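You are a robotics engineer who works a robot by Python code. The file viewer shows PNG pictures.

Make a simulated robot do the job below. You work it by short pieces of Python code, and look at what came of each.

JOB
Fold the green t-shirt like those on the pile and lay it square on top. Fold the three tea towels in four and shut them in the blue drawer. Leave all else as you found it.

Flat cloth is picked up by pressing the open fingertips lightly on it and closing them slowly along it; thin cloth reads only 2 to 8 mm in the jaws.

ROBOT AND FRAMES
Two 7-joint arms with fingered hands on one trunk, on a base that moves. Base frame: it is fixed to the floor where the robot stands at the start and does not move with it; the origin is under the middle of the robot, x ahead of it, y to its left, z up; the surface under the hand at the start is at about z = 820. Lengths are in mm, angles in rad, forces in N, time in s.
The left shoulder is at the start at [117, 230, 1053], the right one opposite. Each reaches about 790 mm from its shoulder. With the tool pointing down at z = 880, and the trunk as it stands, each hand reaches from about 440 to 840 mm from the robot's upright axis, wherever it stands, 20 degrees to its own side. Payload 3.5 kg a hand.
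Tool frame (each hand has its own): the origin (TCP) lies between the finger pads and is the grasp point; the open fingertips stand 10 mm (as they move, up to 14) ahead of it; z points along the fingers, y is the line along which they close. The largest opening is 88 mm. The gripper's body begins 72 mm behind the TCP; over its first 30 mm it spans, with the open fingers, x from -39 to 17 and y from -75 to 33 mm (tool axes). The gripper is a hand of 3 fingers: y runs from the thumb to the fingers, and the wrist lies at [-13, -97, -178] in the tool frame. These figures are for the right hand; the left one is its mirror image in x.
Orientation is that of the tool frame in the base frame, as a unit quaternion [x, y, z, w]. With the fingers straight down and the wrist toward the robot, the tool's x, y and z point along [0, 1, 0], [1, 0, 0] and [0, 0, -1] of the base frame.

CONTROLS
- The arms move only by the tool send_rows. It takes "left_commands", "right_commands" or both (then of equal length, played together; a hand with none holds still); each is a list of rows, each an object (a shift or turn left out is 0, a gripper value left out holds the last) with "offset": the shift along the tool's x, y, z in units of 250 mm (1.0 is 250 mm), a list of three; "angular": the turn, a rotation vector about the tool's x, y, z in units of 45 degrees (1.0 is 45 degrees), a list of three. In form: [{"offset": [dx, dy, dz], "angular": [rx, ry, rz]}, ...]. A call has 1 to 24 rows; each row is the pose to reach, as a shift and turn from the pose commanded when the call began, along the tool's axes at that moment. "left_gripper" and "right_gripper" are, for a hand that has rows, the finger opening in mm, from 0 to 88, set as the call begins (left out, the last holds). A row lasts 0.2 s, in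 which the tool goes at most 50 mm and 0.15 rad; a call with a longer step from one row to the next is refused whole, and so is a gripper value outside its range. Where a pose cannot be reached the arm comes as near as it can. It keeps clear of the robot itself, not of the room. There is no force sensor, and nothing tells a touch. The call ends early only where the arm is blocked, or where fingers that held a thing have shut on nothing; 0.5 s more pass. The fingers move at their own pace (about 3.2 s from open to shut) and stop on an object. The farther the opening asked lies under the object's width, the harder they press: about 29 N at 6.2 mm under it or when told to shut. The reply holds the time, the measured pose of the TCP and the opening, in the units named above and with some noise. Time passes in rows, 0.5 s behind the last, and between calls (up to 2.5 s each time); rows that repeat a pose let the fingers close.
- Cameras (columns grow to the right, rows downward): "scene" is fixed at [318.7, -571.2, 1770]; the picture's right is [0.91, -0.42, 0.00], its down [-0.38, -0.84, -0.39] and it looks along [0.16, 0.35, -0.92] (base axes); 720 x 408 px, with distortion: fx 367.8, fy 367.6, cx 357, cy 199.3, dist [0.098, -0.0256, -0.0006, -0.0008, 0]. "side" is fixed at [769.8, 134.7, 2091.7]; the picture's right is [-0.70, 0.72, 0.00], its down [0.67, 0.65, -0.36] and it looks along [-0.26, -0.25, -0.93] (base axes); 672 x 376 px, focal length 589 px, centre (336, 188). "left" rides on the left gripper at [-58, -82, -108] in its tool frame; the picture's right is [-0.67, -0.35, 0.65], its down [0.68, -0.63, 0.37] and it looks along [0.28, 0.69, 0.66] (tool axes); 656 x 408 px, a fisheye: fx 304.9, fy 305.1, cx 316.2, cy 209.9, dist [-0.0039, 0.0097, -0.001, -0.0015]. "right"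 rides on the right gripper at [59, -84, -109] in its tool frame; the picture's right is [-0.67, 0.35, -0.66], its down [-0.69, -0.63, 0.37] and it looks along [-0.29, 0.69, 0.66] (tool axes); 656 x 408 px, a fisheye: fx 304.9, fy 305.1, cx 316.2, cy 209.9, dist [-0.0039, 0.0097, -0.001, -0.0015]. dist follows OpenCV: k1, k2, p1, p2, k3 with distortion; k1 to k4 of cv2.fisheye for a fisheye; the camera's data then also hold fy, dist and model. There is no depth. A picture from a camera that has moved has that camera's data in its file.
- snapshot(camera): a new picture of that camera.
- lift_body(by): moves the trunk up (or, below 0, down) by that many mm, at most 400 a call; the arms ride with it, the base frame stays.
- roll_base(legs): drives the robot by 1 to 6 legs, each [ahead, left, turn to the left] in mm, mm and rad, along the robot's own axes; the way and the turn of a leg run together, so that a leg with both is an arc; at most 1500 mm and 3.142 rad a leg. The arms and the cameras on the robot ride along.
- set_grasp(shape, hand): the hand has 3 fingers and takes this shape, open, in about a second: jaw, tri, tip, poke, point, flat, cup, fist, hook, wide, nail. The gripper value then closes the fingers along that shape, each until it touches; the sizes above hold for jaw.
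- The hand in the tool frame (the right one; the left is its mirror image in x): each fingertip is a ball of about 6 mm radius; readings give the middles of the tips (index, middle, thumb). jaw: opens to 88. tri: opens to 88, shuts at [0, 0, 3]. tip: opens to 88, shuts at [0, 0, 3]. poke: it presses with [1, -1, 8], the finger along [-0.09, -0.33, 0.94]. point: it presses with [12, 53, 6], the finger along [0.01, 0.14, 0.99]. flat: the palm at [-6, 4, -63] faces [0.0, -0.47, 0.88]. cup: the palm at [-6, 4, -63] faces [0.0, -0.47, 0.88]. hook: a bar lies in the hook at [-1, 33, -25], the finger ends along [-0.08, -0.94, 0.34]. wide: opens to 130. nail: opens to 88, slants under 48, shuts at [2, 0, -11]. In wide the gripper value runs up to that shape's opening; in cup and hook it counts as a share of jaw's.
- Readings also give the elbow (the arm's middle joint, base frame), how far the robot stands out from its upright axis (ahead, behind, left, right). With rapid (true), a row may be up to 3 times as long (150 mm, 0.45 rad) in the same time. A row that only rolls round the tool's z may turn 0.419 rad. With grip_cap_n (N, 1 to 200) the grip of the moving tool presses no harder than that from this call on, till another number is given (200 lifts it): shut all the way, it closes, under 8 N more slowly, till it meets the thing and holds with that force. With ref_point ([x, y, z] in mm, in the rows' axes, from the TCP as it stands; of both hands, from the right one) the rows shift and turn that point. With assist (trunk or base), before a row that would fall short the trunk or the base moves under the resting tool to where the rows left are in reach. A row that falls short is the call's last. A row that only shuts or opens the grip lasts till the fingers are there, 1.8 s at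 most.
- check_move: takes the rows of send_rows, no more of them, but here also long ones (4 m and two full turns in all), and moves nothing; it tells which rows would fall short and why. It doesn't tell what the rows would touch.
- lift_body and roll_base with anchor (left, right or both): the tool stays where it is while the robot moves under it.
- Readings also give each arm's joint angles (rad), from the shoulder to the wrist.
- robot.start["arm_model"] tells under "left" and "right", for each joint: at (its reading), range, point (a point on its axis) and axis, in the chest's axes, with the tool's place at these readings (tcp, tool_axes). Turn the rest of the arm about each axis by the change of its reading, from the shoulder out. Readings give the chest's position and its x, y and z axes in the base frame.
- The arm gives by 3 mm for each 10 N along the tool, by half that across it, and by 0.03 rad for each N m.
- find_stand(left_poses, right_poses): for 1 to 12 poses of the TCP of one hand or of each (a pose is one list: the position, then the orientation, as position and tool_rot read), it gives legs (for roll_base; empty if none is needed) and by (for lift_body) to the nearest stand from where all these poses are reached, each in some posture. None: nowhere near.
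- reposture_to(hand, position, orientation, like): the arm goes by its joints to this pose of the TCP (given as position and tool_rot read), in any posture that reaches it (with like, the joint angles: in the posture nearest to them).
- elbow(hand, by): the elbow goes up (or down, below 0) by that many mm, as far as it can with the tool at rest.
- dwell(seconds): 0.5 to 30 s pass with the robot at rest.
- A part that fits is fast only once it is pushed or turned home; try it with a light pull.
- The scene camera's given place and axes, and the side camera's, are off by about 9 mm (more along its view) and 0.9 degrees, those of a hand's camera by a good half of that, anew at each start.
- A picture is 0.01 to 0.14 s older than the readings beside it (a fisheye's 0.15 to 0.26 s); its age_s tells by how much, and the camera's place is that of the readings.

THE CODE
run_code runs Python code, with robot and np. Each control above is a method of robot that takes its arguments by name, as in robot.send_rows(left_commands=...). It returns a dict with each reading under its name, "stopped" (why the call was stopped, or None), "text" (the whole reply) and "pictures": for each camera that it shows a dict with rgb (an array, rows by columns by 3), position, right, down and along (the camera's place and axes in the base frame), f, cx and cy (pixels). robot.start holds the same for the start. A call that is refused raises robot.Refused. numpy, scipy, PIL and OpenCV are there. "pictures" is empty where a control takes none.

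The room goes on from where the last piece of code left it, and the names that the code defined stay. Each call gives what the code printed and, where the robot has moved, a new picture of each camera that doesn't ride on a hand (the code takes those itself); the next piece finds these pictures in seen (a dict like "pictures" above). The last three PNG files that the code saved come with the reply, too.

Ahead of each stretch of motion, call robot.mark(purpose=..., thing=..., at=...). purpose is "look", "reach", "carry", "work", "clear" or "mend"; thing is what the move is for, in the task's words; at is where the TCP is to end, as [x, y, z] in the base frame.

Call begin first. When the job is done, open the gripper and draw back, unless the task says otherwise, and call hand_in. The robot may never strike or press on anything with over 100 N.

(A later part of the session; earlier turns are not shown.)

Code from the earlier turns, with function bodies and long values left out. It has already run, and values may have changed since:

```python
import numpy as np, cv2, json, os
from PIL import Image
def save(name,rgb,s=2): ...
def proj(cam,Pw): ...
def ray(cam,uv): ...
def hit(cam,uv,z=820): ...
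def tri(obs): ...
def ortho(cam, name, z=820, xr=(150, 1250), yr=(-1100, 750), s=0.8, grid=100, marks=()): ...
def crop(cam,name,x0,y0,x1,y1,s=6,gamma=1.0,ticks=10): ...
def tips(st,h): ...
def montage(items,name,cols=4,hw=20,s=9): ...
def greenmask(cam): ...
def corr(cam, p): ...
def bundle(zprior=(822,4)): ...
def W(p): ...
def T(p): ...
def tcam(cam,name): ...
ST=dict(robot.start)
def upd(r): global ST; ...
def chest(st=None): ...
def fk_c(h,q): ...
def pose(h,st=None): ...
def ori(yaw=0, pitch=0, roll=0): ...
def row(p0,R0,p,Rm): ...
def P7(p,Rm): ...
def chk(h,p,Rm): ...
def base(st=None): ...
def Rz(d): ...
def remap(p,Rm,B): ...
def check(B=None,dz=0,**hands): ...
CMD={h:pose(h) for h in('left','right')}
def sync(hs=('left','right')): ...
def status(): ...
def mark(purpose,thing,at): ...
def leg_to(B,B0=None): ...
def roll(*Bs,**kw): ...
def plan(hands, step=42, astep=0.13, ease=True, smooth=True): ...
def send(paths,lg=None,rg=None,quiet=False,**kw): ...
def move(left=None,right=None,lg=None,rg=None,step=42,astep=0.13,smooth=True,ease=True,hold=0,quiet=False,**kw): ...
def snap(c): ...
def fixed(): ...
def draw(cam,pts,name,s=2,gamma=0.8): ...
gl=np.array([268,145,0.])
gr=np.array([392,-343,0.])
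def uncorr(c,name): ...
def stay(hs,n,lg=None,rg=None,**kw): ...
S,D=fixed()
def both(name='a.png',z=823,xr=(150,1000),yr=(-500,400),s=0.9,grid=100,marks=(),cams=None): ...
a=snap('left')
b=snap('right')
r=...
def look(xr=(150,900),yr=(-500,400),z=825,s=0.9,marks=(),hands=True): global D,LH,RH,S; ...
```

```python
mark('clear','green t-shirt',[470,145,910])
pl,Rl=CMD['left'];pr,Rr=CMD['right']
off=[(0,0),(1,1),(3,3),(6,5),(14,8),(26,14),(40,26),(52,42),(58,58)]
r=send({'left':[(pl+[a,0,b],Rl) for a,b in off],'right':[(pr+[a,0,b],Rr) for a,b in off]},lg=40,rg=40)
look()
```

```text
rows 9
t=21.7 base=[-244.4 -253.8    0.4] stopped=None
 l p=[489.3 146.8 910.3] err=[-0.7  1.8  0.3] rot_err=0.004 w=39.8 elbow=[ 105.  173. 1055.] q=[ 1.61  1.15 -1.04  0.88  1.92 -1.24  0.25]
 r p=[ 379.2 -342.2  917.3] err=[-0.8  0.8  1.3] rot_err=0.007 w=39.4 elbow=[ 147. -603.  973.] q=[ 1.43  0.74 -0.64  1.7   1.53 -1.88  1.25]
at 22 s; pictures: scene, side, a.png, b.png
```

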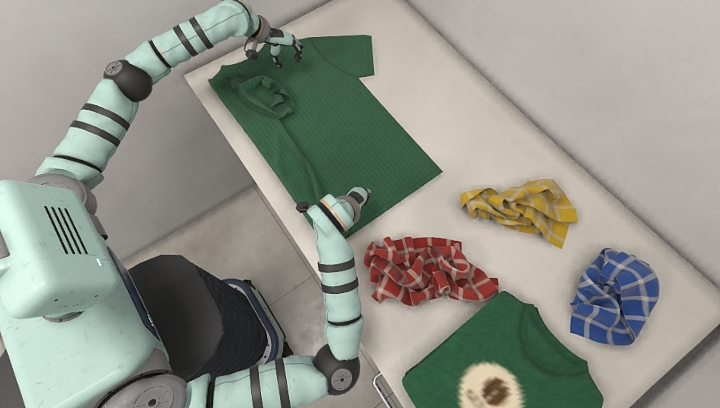

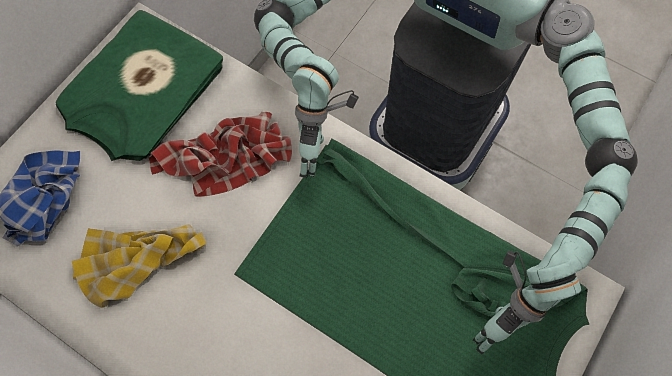

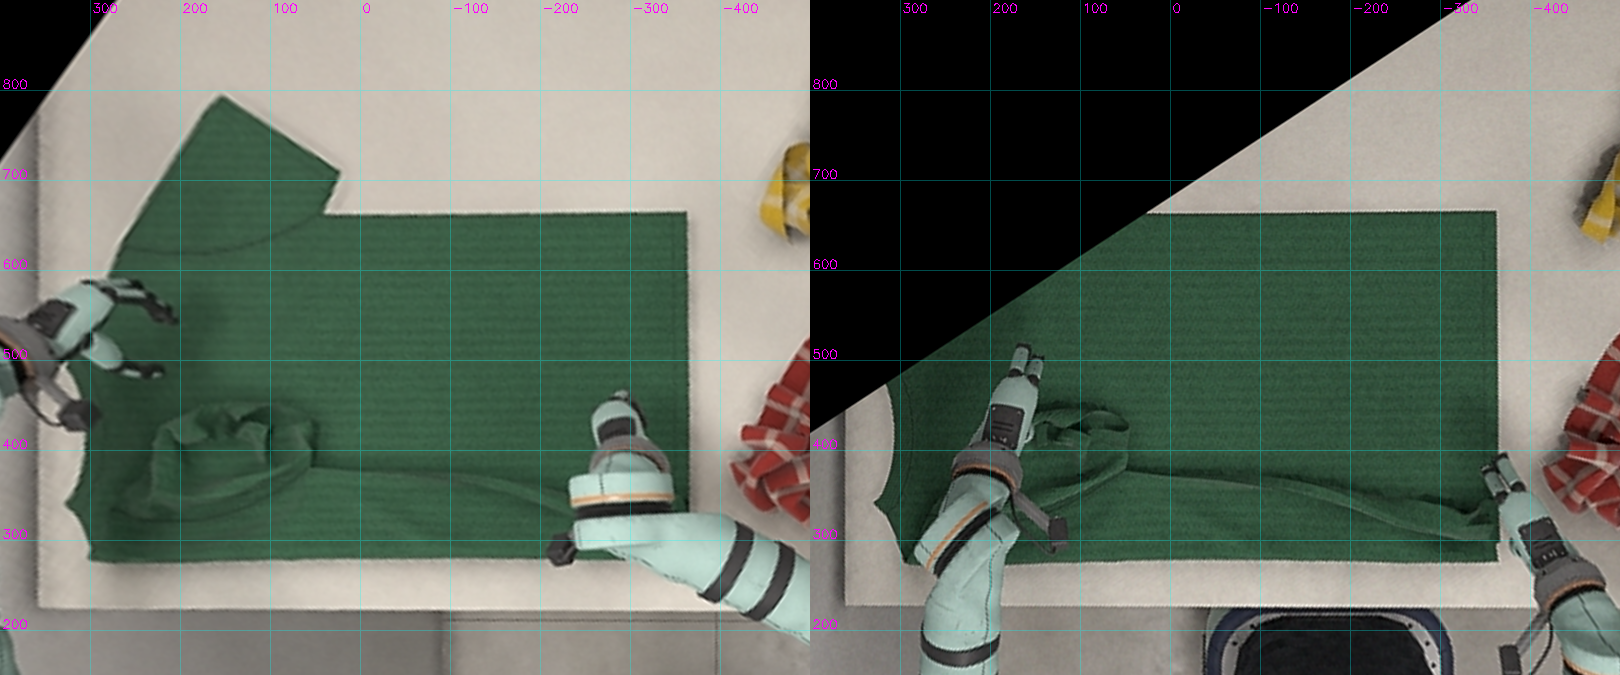

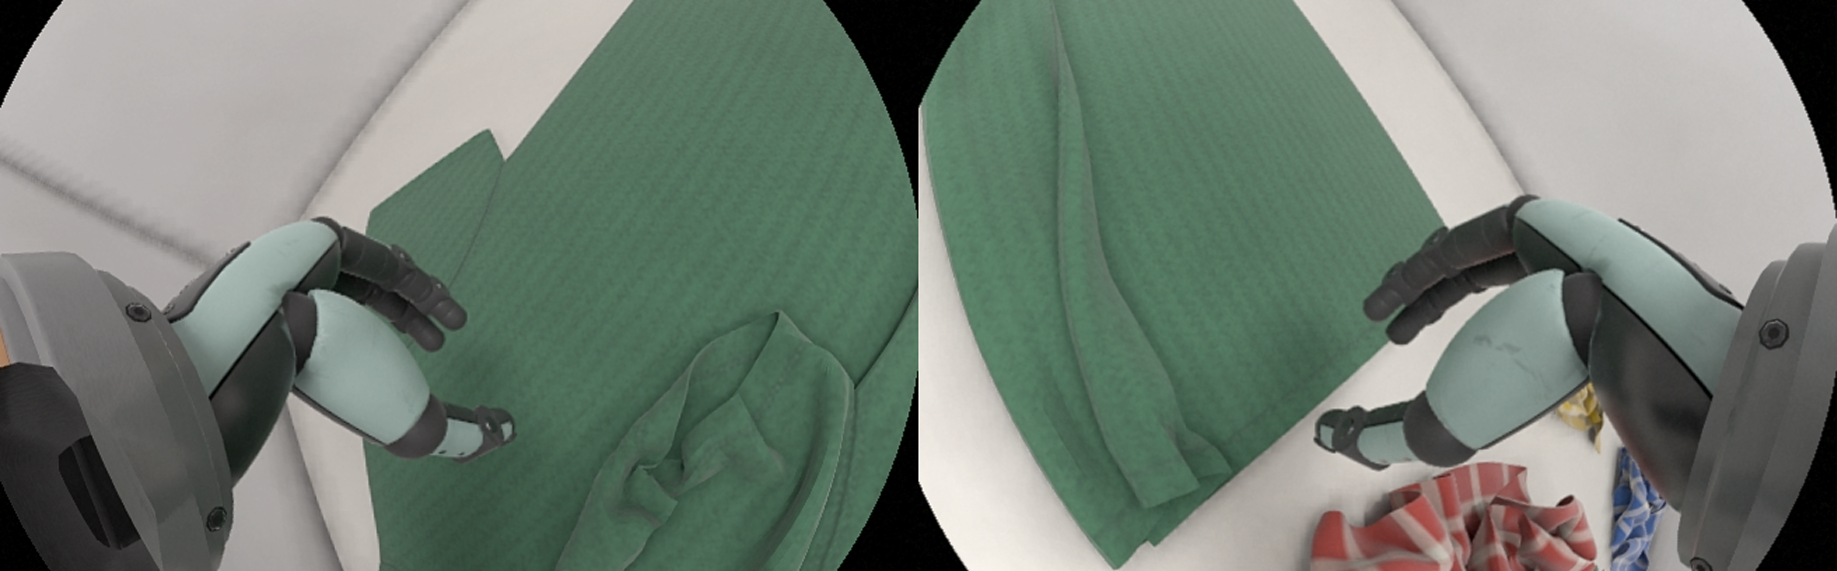

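```python
def enh(im,lo=1,hi=99.5):
    g=im.astype(np.float32);m=g.sum(-1)>0
    l=cv2.cvtColor(im,cv2.COLOR_RGB2GRAY).astype(np.float32)
    gm=m&(g[...,1]>g[...,0]*1.15)
    if gm.sum()<500: gm=m
    a,b=np.percentile(l[gm],[lo,hi]);k=np.clip((l-a*0.8)/(b-a*0.8),0,1.3)*170/np.maximum(l,1)
    return np.clip(g*k[...,None],0,255).astype(np.uint8)
def zoom(cams,name,z,xr,yr,s=2.5,grid=50,marks=(),e=True):
    ims=[]
    for c in cams:
        c=dict(c)
        if e: c['rgb']=enh(np.asarray(c['rgb']).astype(np.uint8))
        ims.append(ortho(c,'tmp.jpg',z,xr,yr,s,grid,marks))
    Image.fromarray(np.hstack(ims)).save(name)
zoom([S,D,LH],'a.png',832,(260,520),(10,290),2.1)
zoom([D,RH],'b.png',830,(250,430),(-400,-100),2.8)
Image.fromarray(cv2.resize(enh(LH['rgb'])[190:,360:],None,fx=4,fy=4,interpolation=cv2.INTER_CUBIC)).save('c.png')
```

```text
at 22 s; pictures: a.png, b.png, c.png
```

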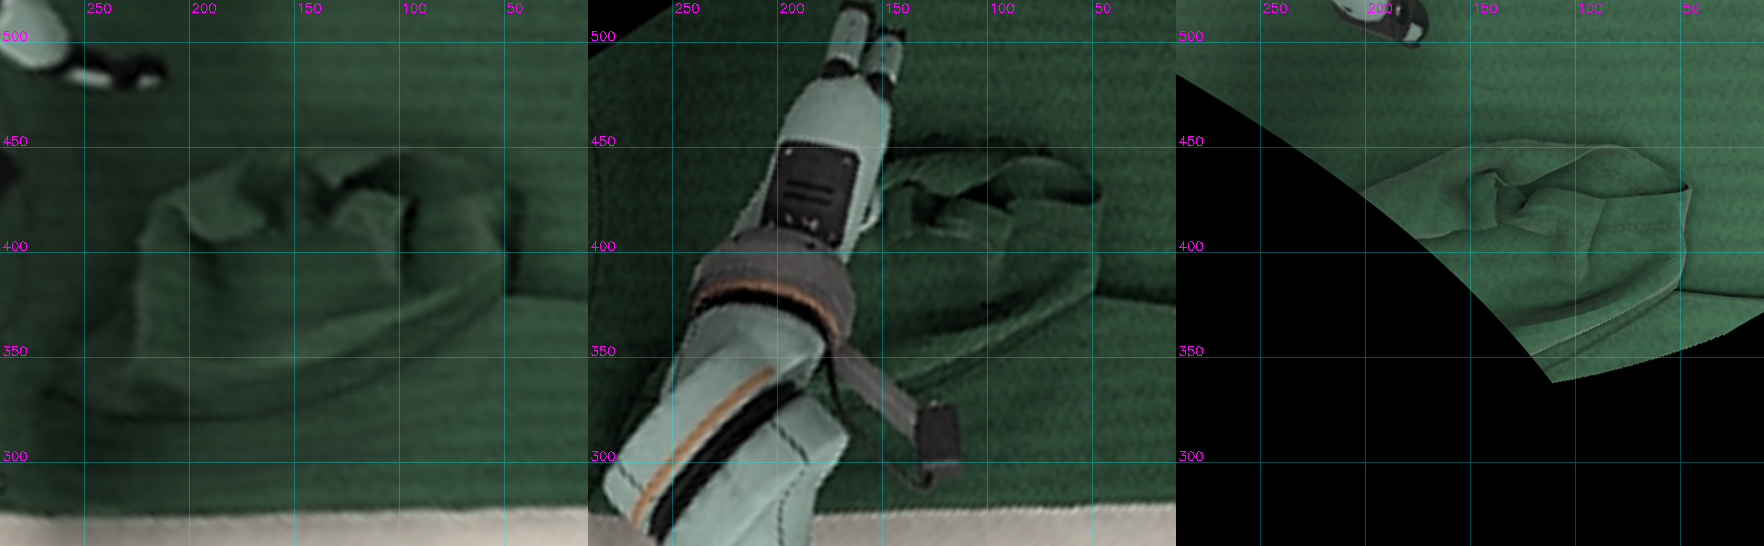

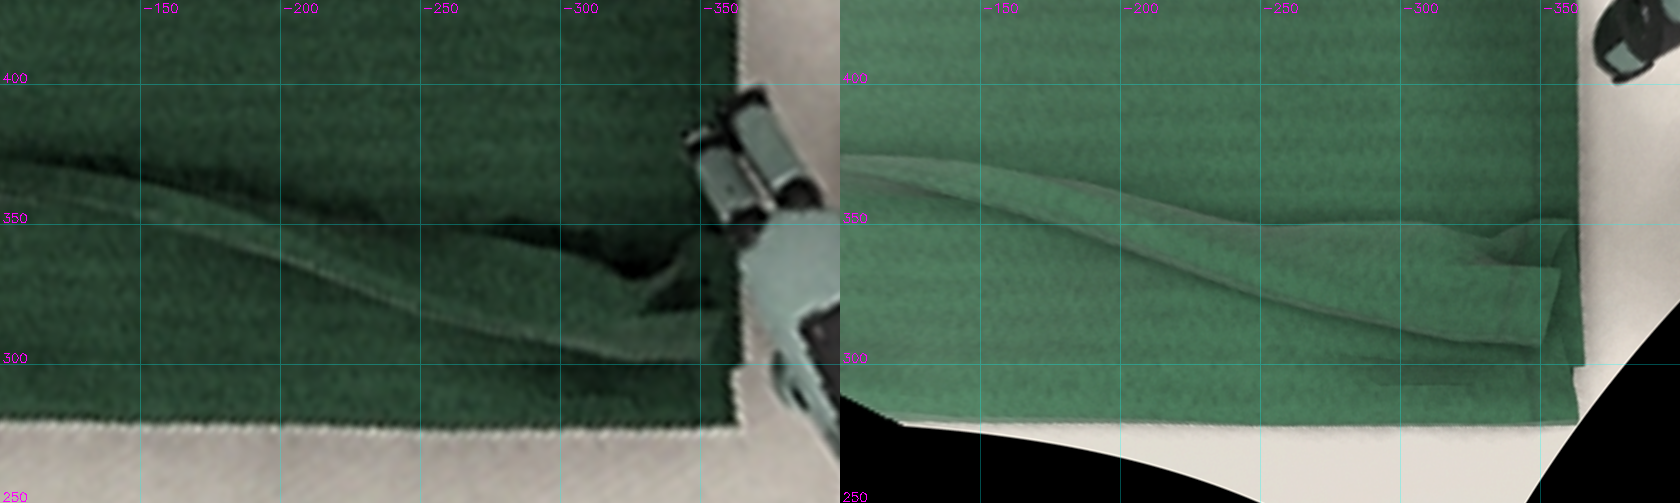

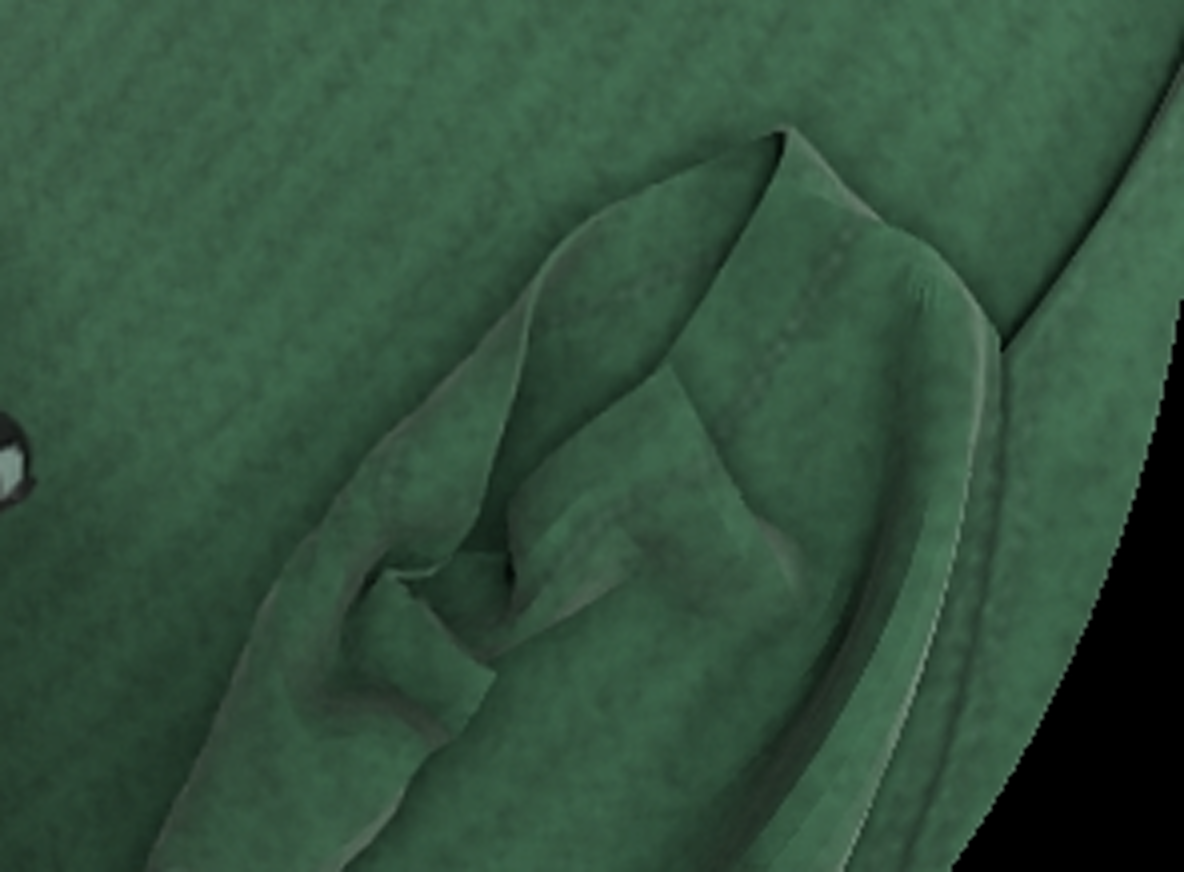

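```python
print(hit(LH,(360+490/4,190+678/4),836),hit(LH,(360+390/4,190+572/4),836))
gl=np.array([424,134,842.]);gr=np.array([318,-342,842.])
mark('mend','green t-shirt',gl)
r=move(left=[(gl+[10,2,28],ori(-10)),(gl,ori(-10))],right=[(gr+[10,0,28],ori(15)),(gr,ori(15))],lg=26,rg=26,step=22)
a0=snap('left');b0=snap('right')
r=stay(('left','right'),1,lg=0,rg=0)
a=snap('left');b=snap('right')
def hv(l,r_,name,s=3):
    im=np.hstack([enh(l['rgb'])[130:400,220:500],enh(r_['rgb'])[130:400,150:430]])
    im=cv2.resize(im,None,fx=s,fy=s,interpolation=cv2.INTER_CUBIC);Image.fromarray(im).save(name)
hv(a0,b0,'a.png');hv(a,b,'b.png')
print(ST['left_fingertips'],ST['right_fingertips'])
```

```text
[411.98256055 137.41716681 836.        ] [435.73124116 137.25106344 836.        ]
rows 6
t=24.0 base=[-244.4 -253.8    0.4] stopped=None
 l p=[423.4 135.5 842.4] err=[-0.6  1.5  0.4] rot_err=0.004 w=25.1 elbow=[  46.  228. 1046.] q=[ 1.4   1.38 -1.12  1.38  1.78 -0.98  0.46]
 r p=[ 316.8 -341.4  844.3] err=[-1.2  0.6  2.3] rot_err=0.004 w=23.4 elbow=[ 118. -629.  927.] q=[ 1.24  0.78 -0.72  1.99  1.38 -1.91  1.53]
rows 1
t=25.9 base=[-244.4 -253.8    0.4] stopped=None
 l p=[423.4 135.6 842.6] err=[-0.6  1.6  0.6] rot_err=0.004 w=0.0 elbow=[  46.  228. 1046.] q=[ 1.4   1.38 -1.12  1.38  1.78 -0.98  0.46]
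 r p=[ 316.8 -341.5  844.4] err=[-1.2  0.5  2.4] rot_err=0.004 w=0.0 elbow=[ 118. -629.  927.] q=[ 1.24  0.78 -0.72  1.99  1.38 -1.91  1.53]
[[-4.9, -1.5, 2.2], [9.8, 2.8, 5.1], [0.6, -3.2, 3.8]] [[5.0, 1.9, 3.4], [-9.2, 4.0, 4.1], [-0.9, -9.2, 3.1]]
at 26 s; pictures: scene, side, a.png, b.png
```

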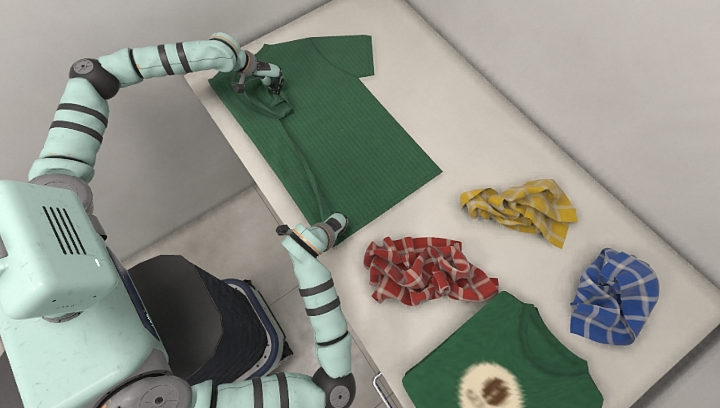

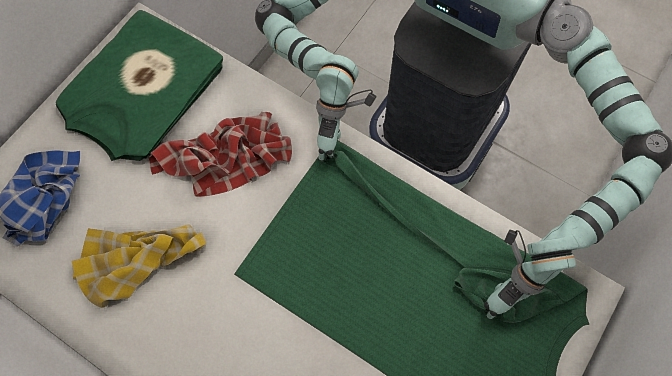

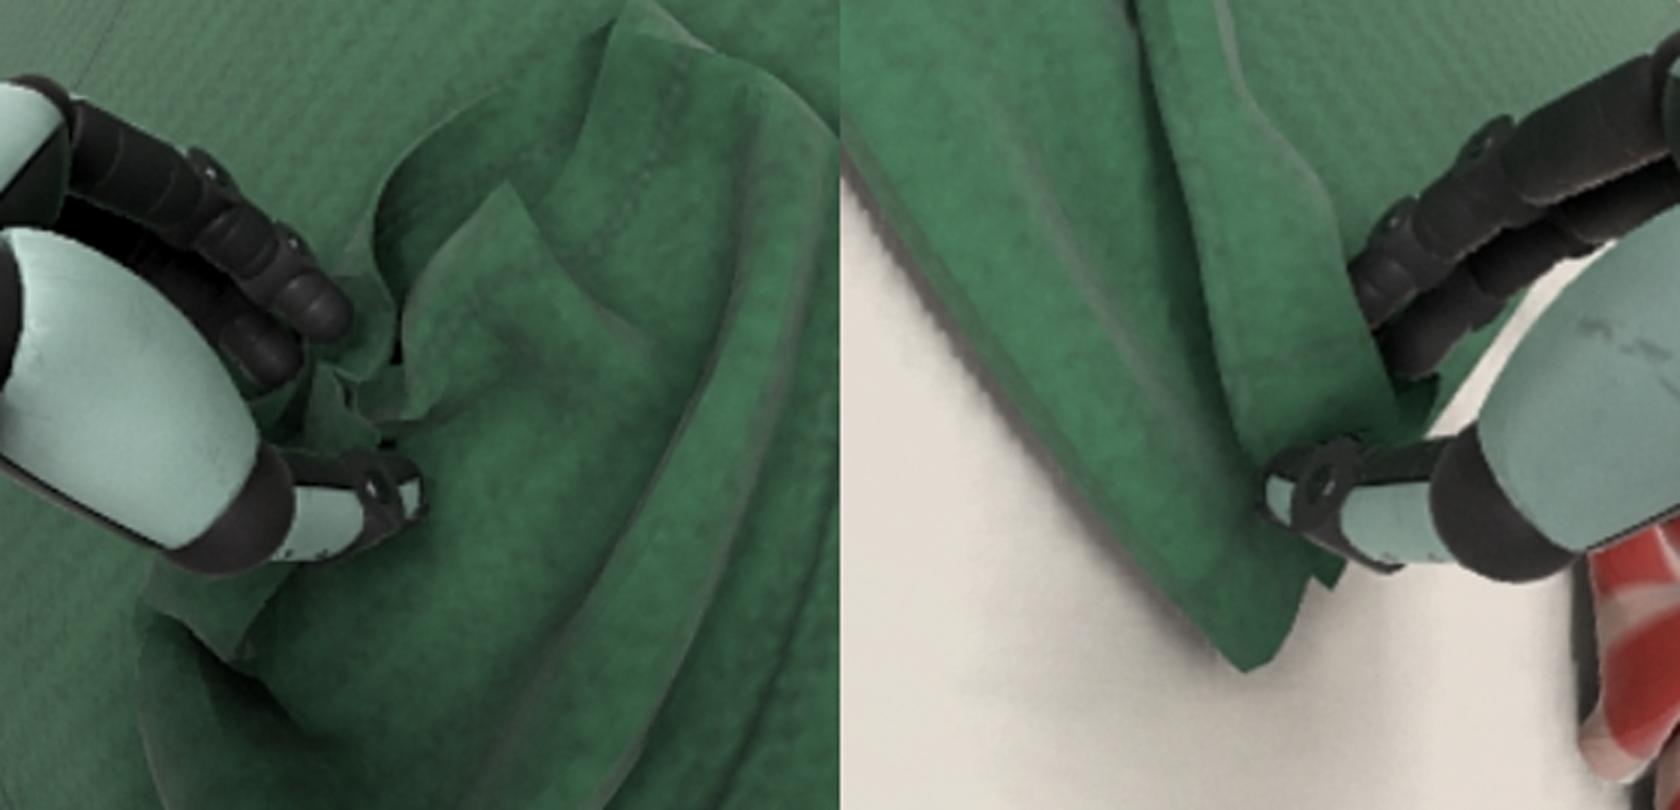

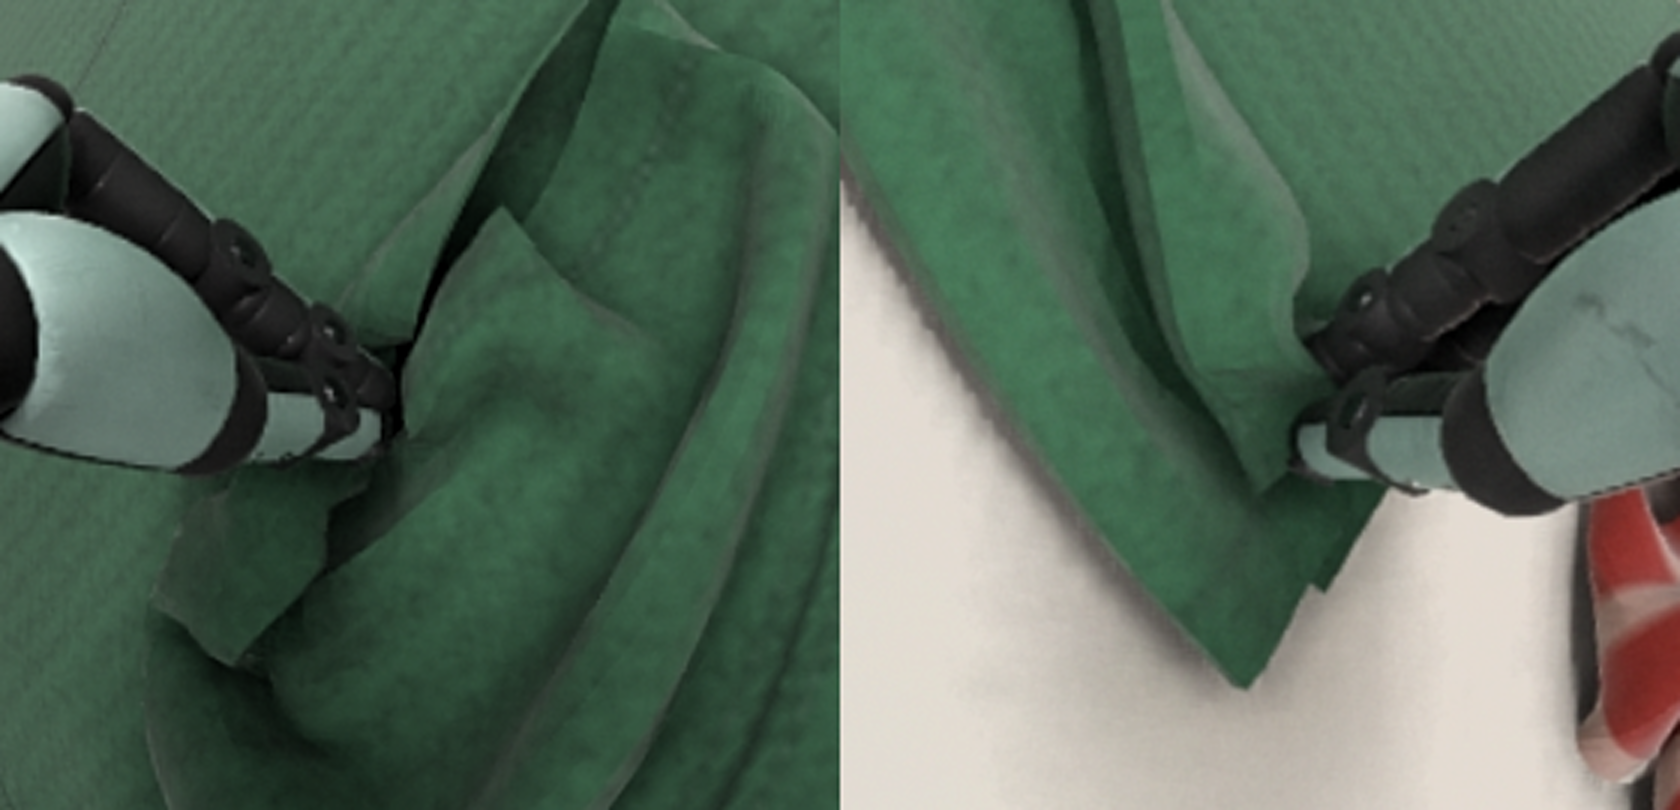

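```python
mark('mend','green t-shirt',[478,148,850])
r=move(left=[([448,140,864],None),([478,148,850],None)],right=[([340,-346,856],None),([364,-350,846],None)],step=18)
look()
hv(LH,RH,'c.png')
```

```text
rows 5
t=27.5 base=[-244.4 -253.8    0.4] stopped=None
 l p=[477.7 149.6 850.3] err=[-0.3  1.6  0.3] rot_err=0.007 w=0.0 elbow=[  93.  189. 1032.] q=[ 1.48  1.18 -1.07  0.99  1.88 -1.08  0.24]
 r p=[ 363.2 -349.   847.7] err=[-0.8  1.   1.7] rot_err=0.005 w=0.0 elbow=[ 127. -617.  932.] q=[ 1.27  0.75 -0.7   1.8   1.35 -1.82  1.35]
at 28 s; pictures: scene, side, a.png, b.png, c.png
```

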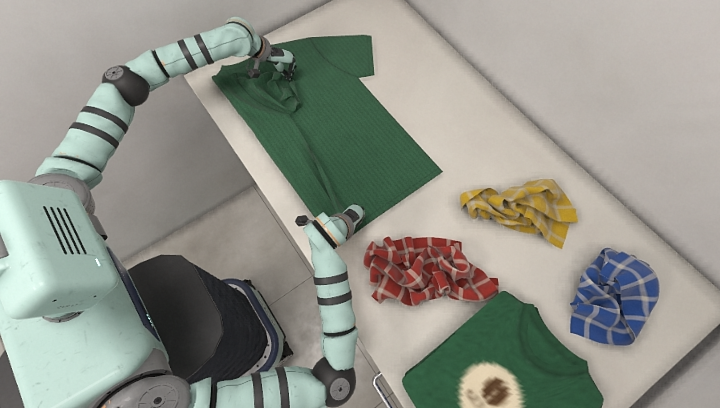

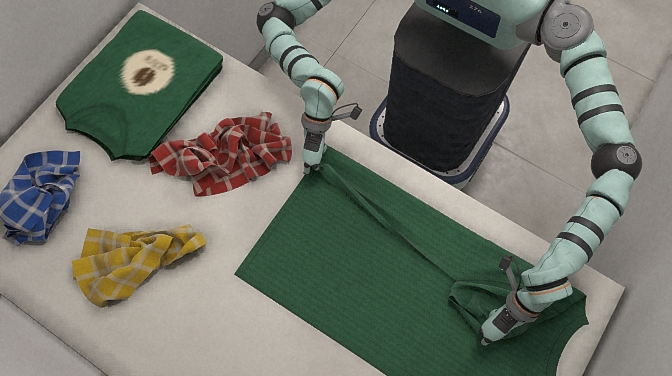

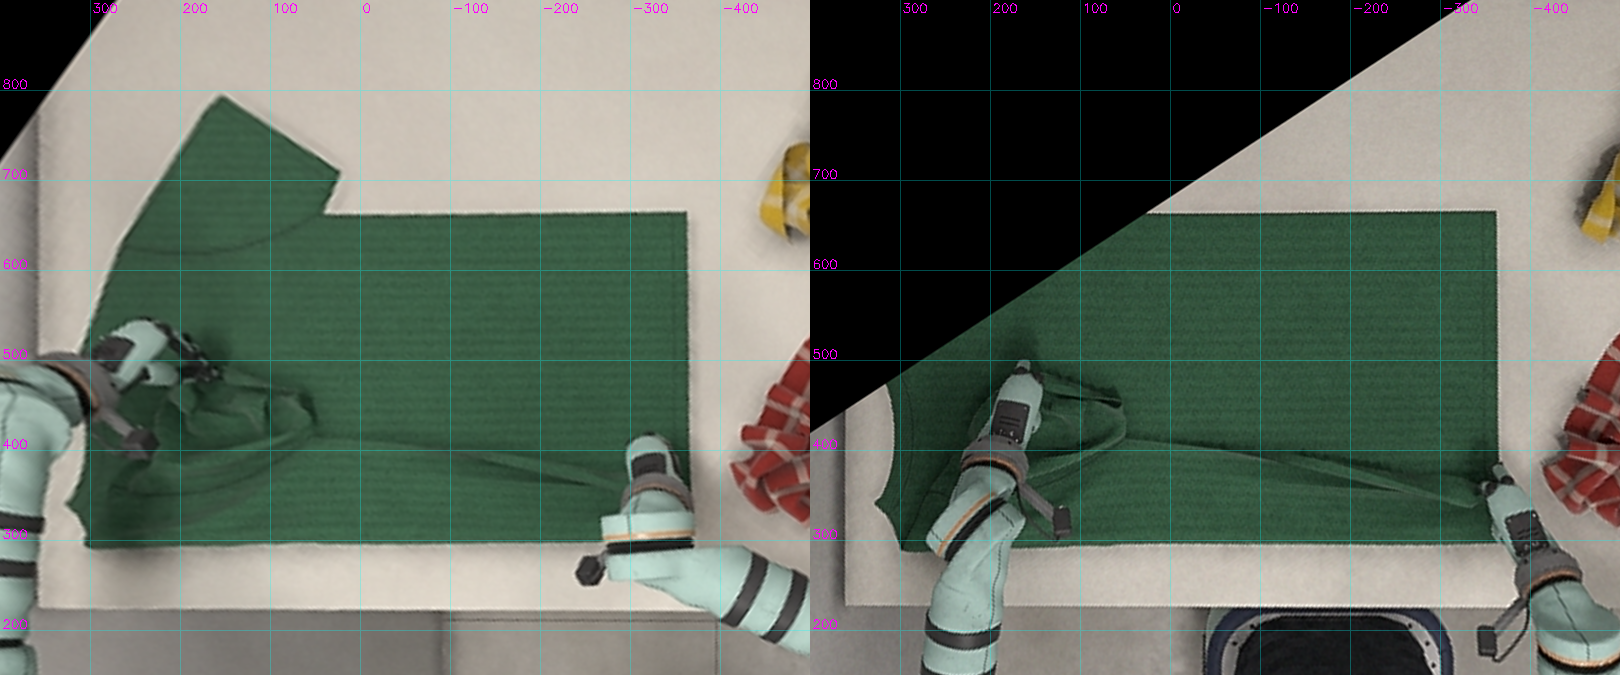

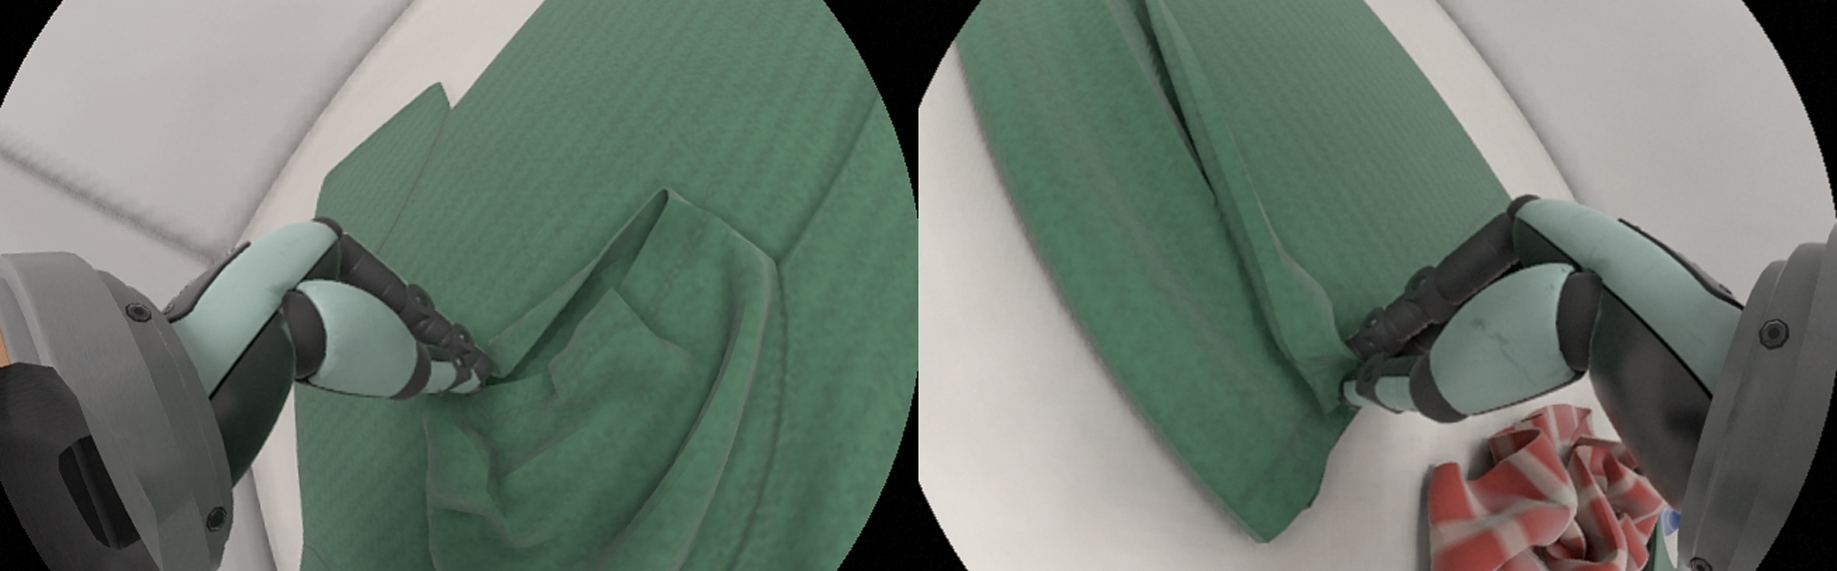

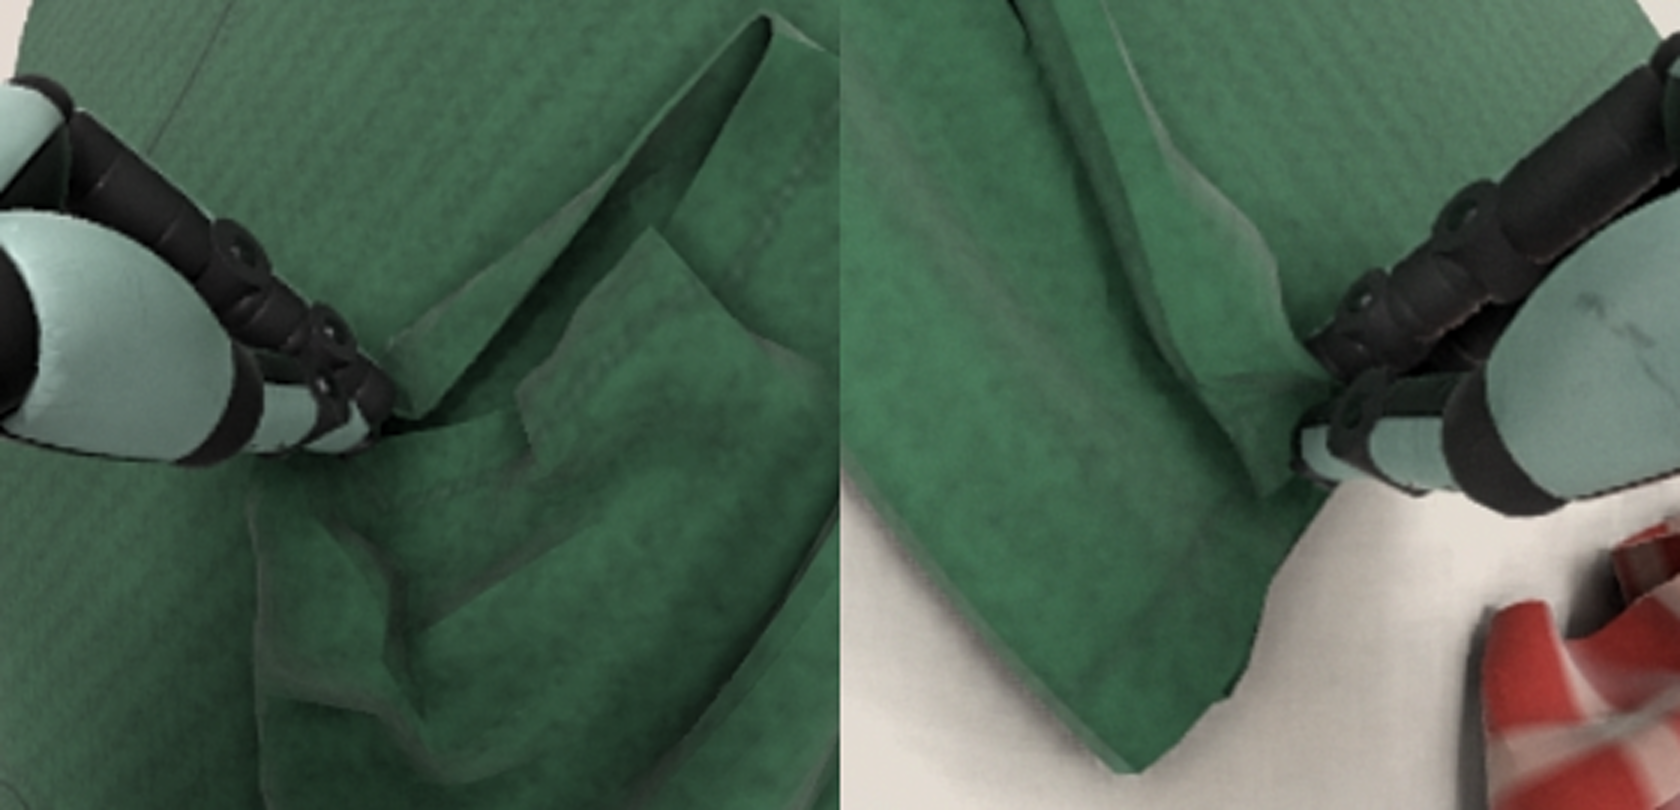

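```python
mark('mend','green t-shirt',[448,148,848])
r=move(left=[([452,148,880],None),([440,148,872],None),([448,148,848],None)],right=[([338,-350,868],None),([328,-350,862],None),([334,-350,848],None)],step=20)
look()
hv(LH,RH,'c.png')
```

```text
rows 6
t=29.7 base=[-244.4 -253.8    0.4] stopped=None
 l p=[447.6 149.5 848.6] err=[-0.4  1.5  0.6] rot_err=0.004 w=0.0 elbow=[  64.  215. 1037.] q=[ 1.42  1.3  -1.07  1.2   1.83 -1.04  0.34]
 r p=[ 332.7 -349.2  849.8] err=[-1.3  0.8  1.8] rot_err=0.003 w=0.0 elbow=[ 120. -630.  933.] q=[ 1.25  0.79 -0.71  1.93  1.38 -1.87  1.46]
at 30 s; pictures: scene, side, a.png, b.png, c.png
```

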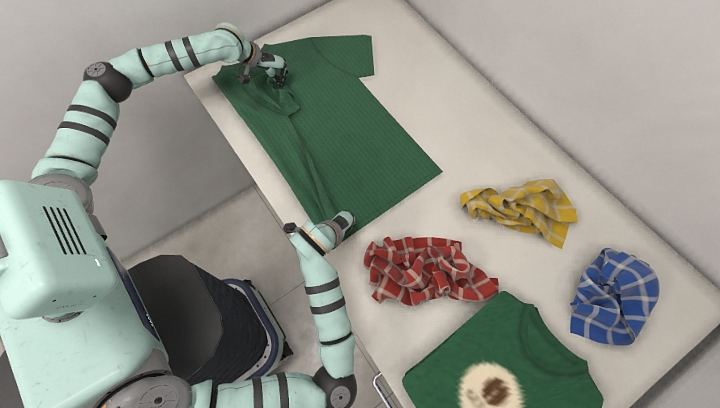

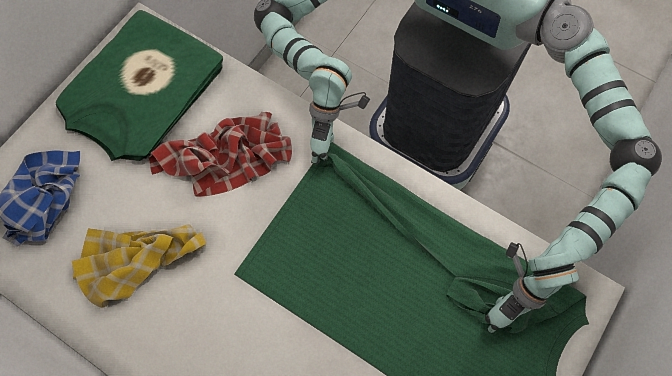

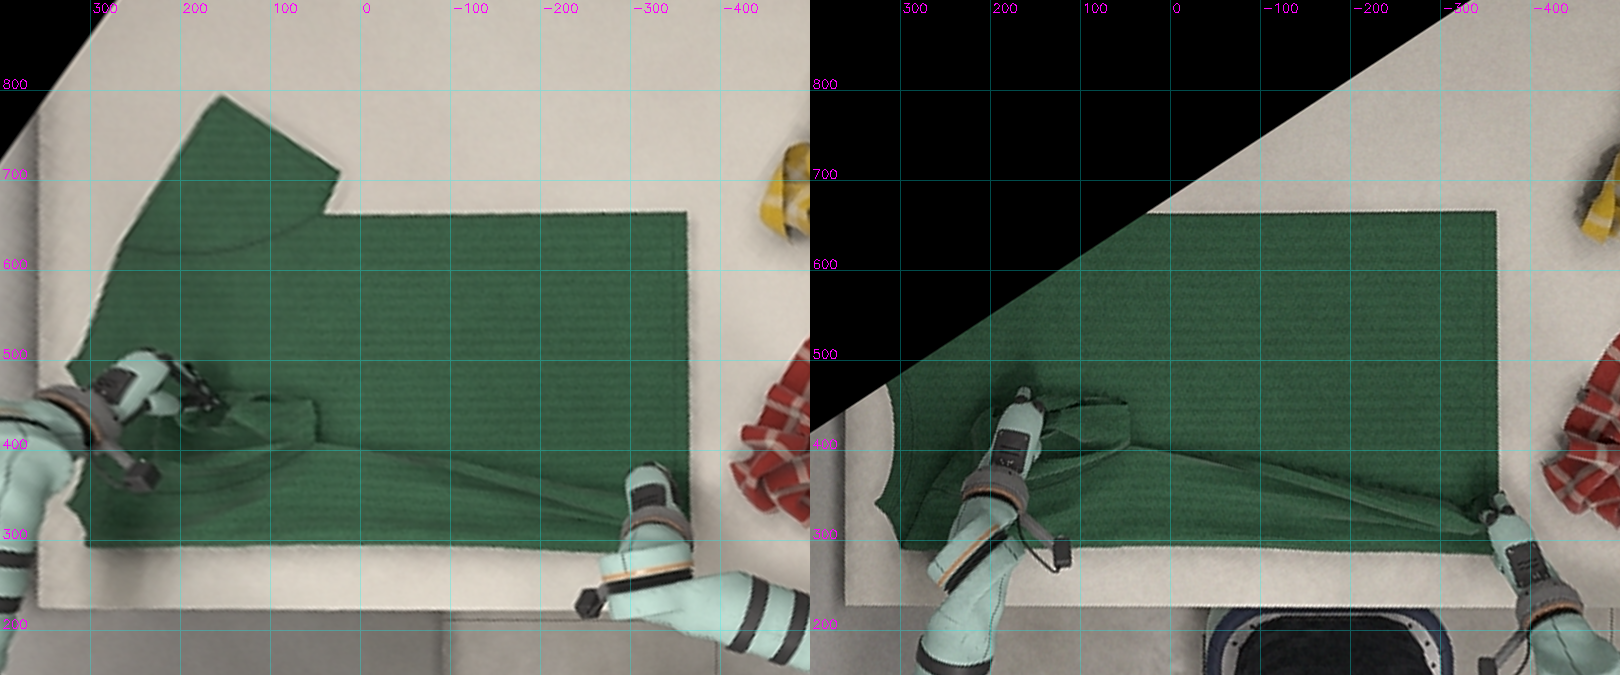

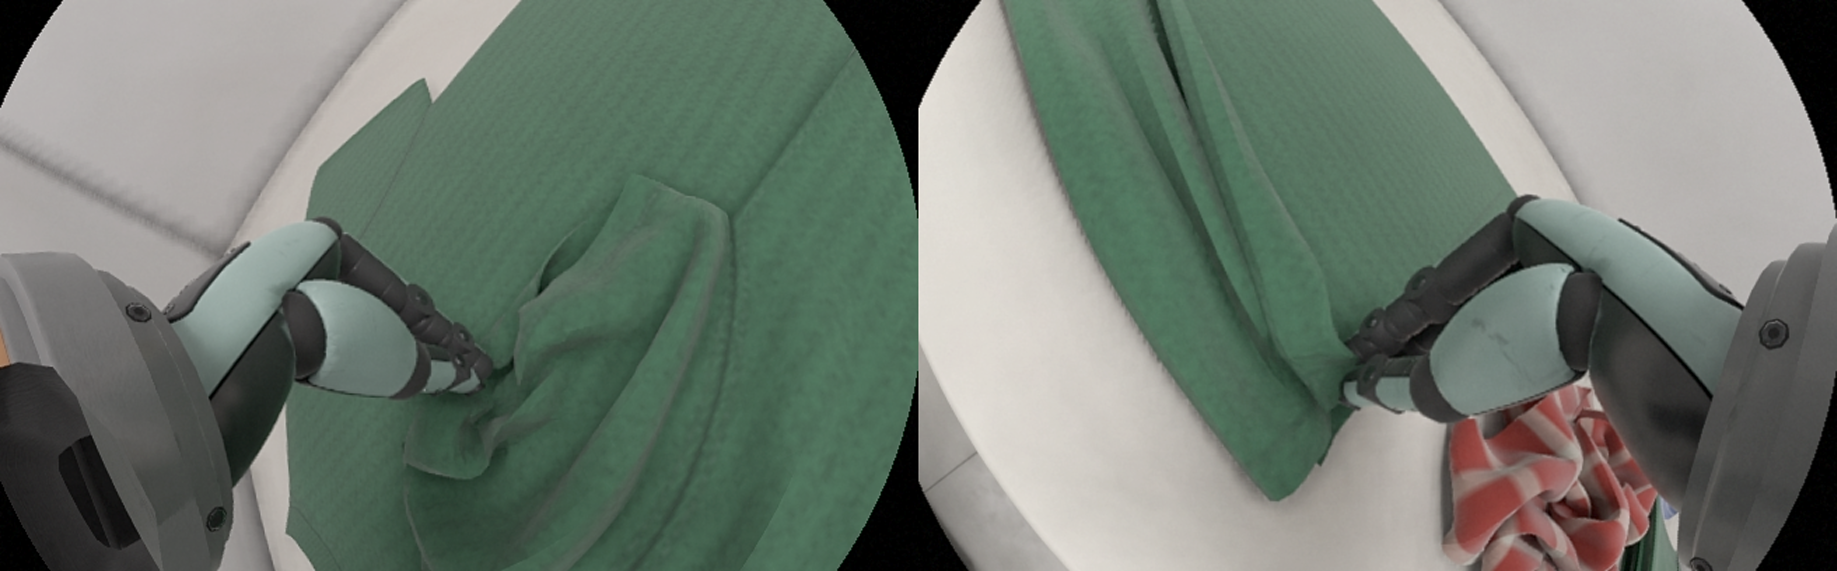

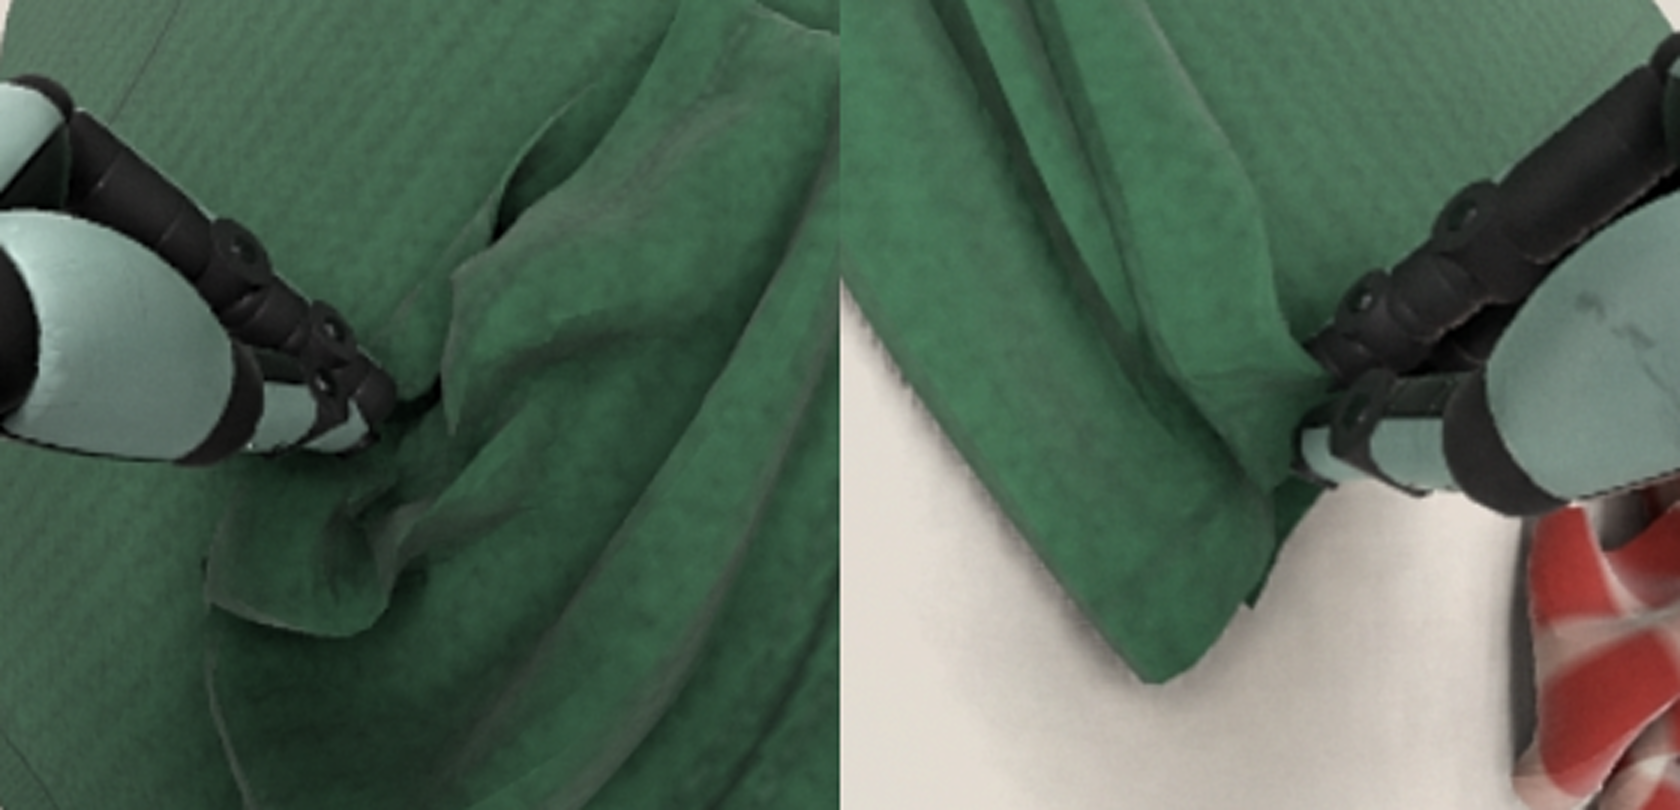

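```python
mark('mend','green t-shirt',[449,148,848])
r=move(left=[([370,148,945],ori(-15)),([262,148,992],ori(-20))],right=[([304,-350,872],None),([266,-350,882],None)],step=34,quiet=True)
S_,D_=fixed()
r=move(left=[([340,148,962],ori(-15)),([405,148,905],ori(-12)),([449,148,848],ori(-10))],right=[([298,-350,877],None),([320,-350,864],None),([335,-350,848],None)],step=30)
look()
hv(LH,RH,'c.png')
```

```text
rows 10
t=35.8 base=[-244.4 -253.8    0.4] stopped=None
 l p=[448.2 149.4 848.3] err=[-0.8  1.4  0.3] rot_err=0.004 w=0.0 elbow=[  65.  213. 1036.] q=[ 1.42  1.3  -1.06  1.2   1.83 -1.05  0.34]
 r p=[ 334.3 -350.   849.7] err=[-0.7 -0.   1.7] rot_err=0.005 w=0.0 elbow=[ 120. -629.  929.] q=[ 1.24  0.78 -0.69  1.93  1.38 -1.89  1.46]
at 36 s; pictures: scene, side, a.png, b.png, c.png
```

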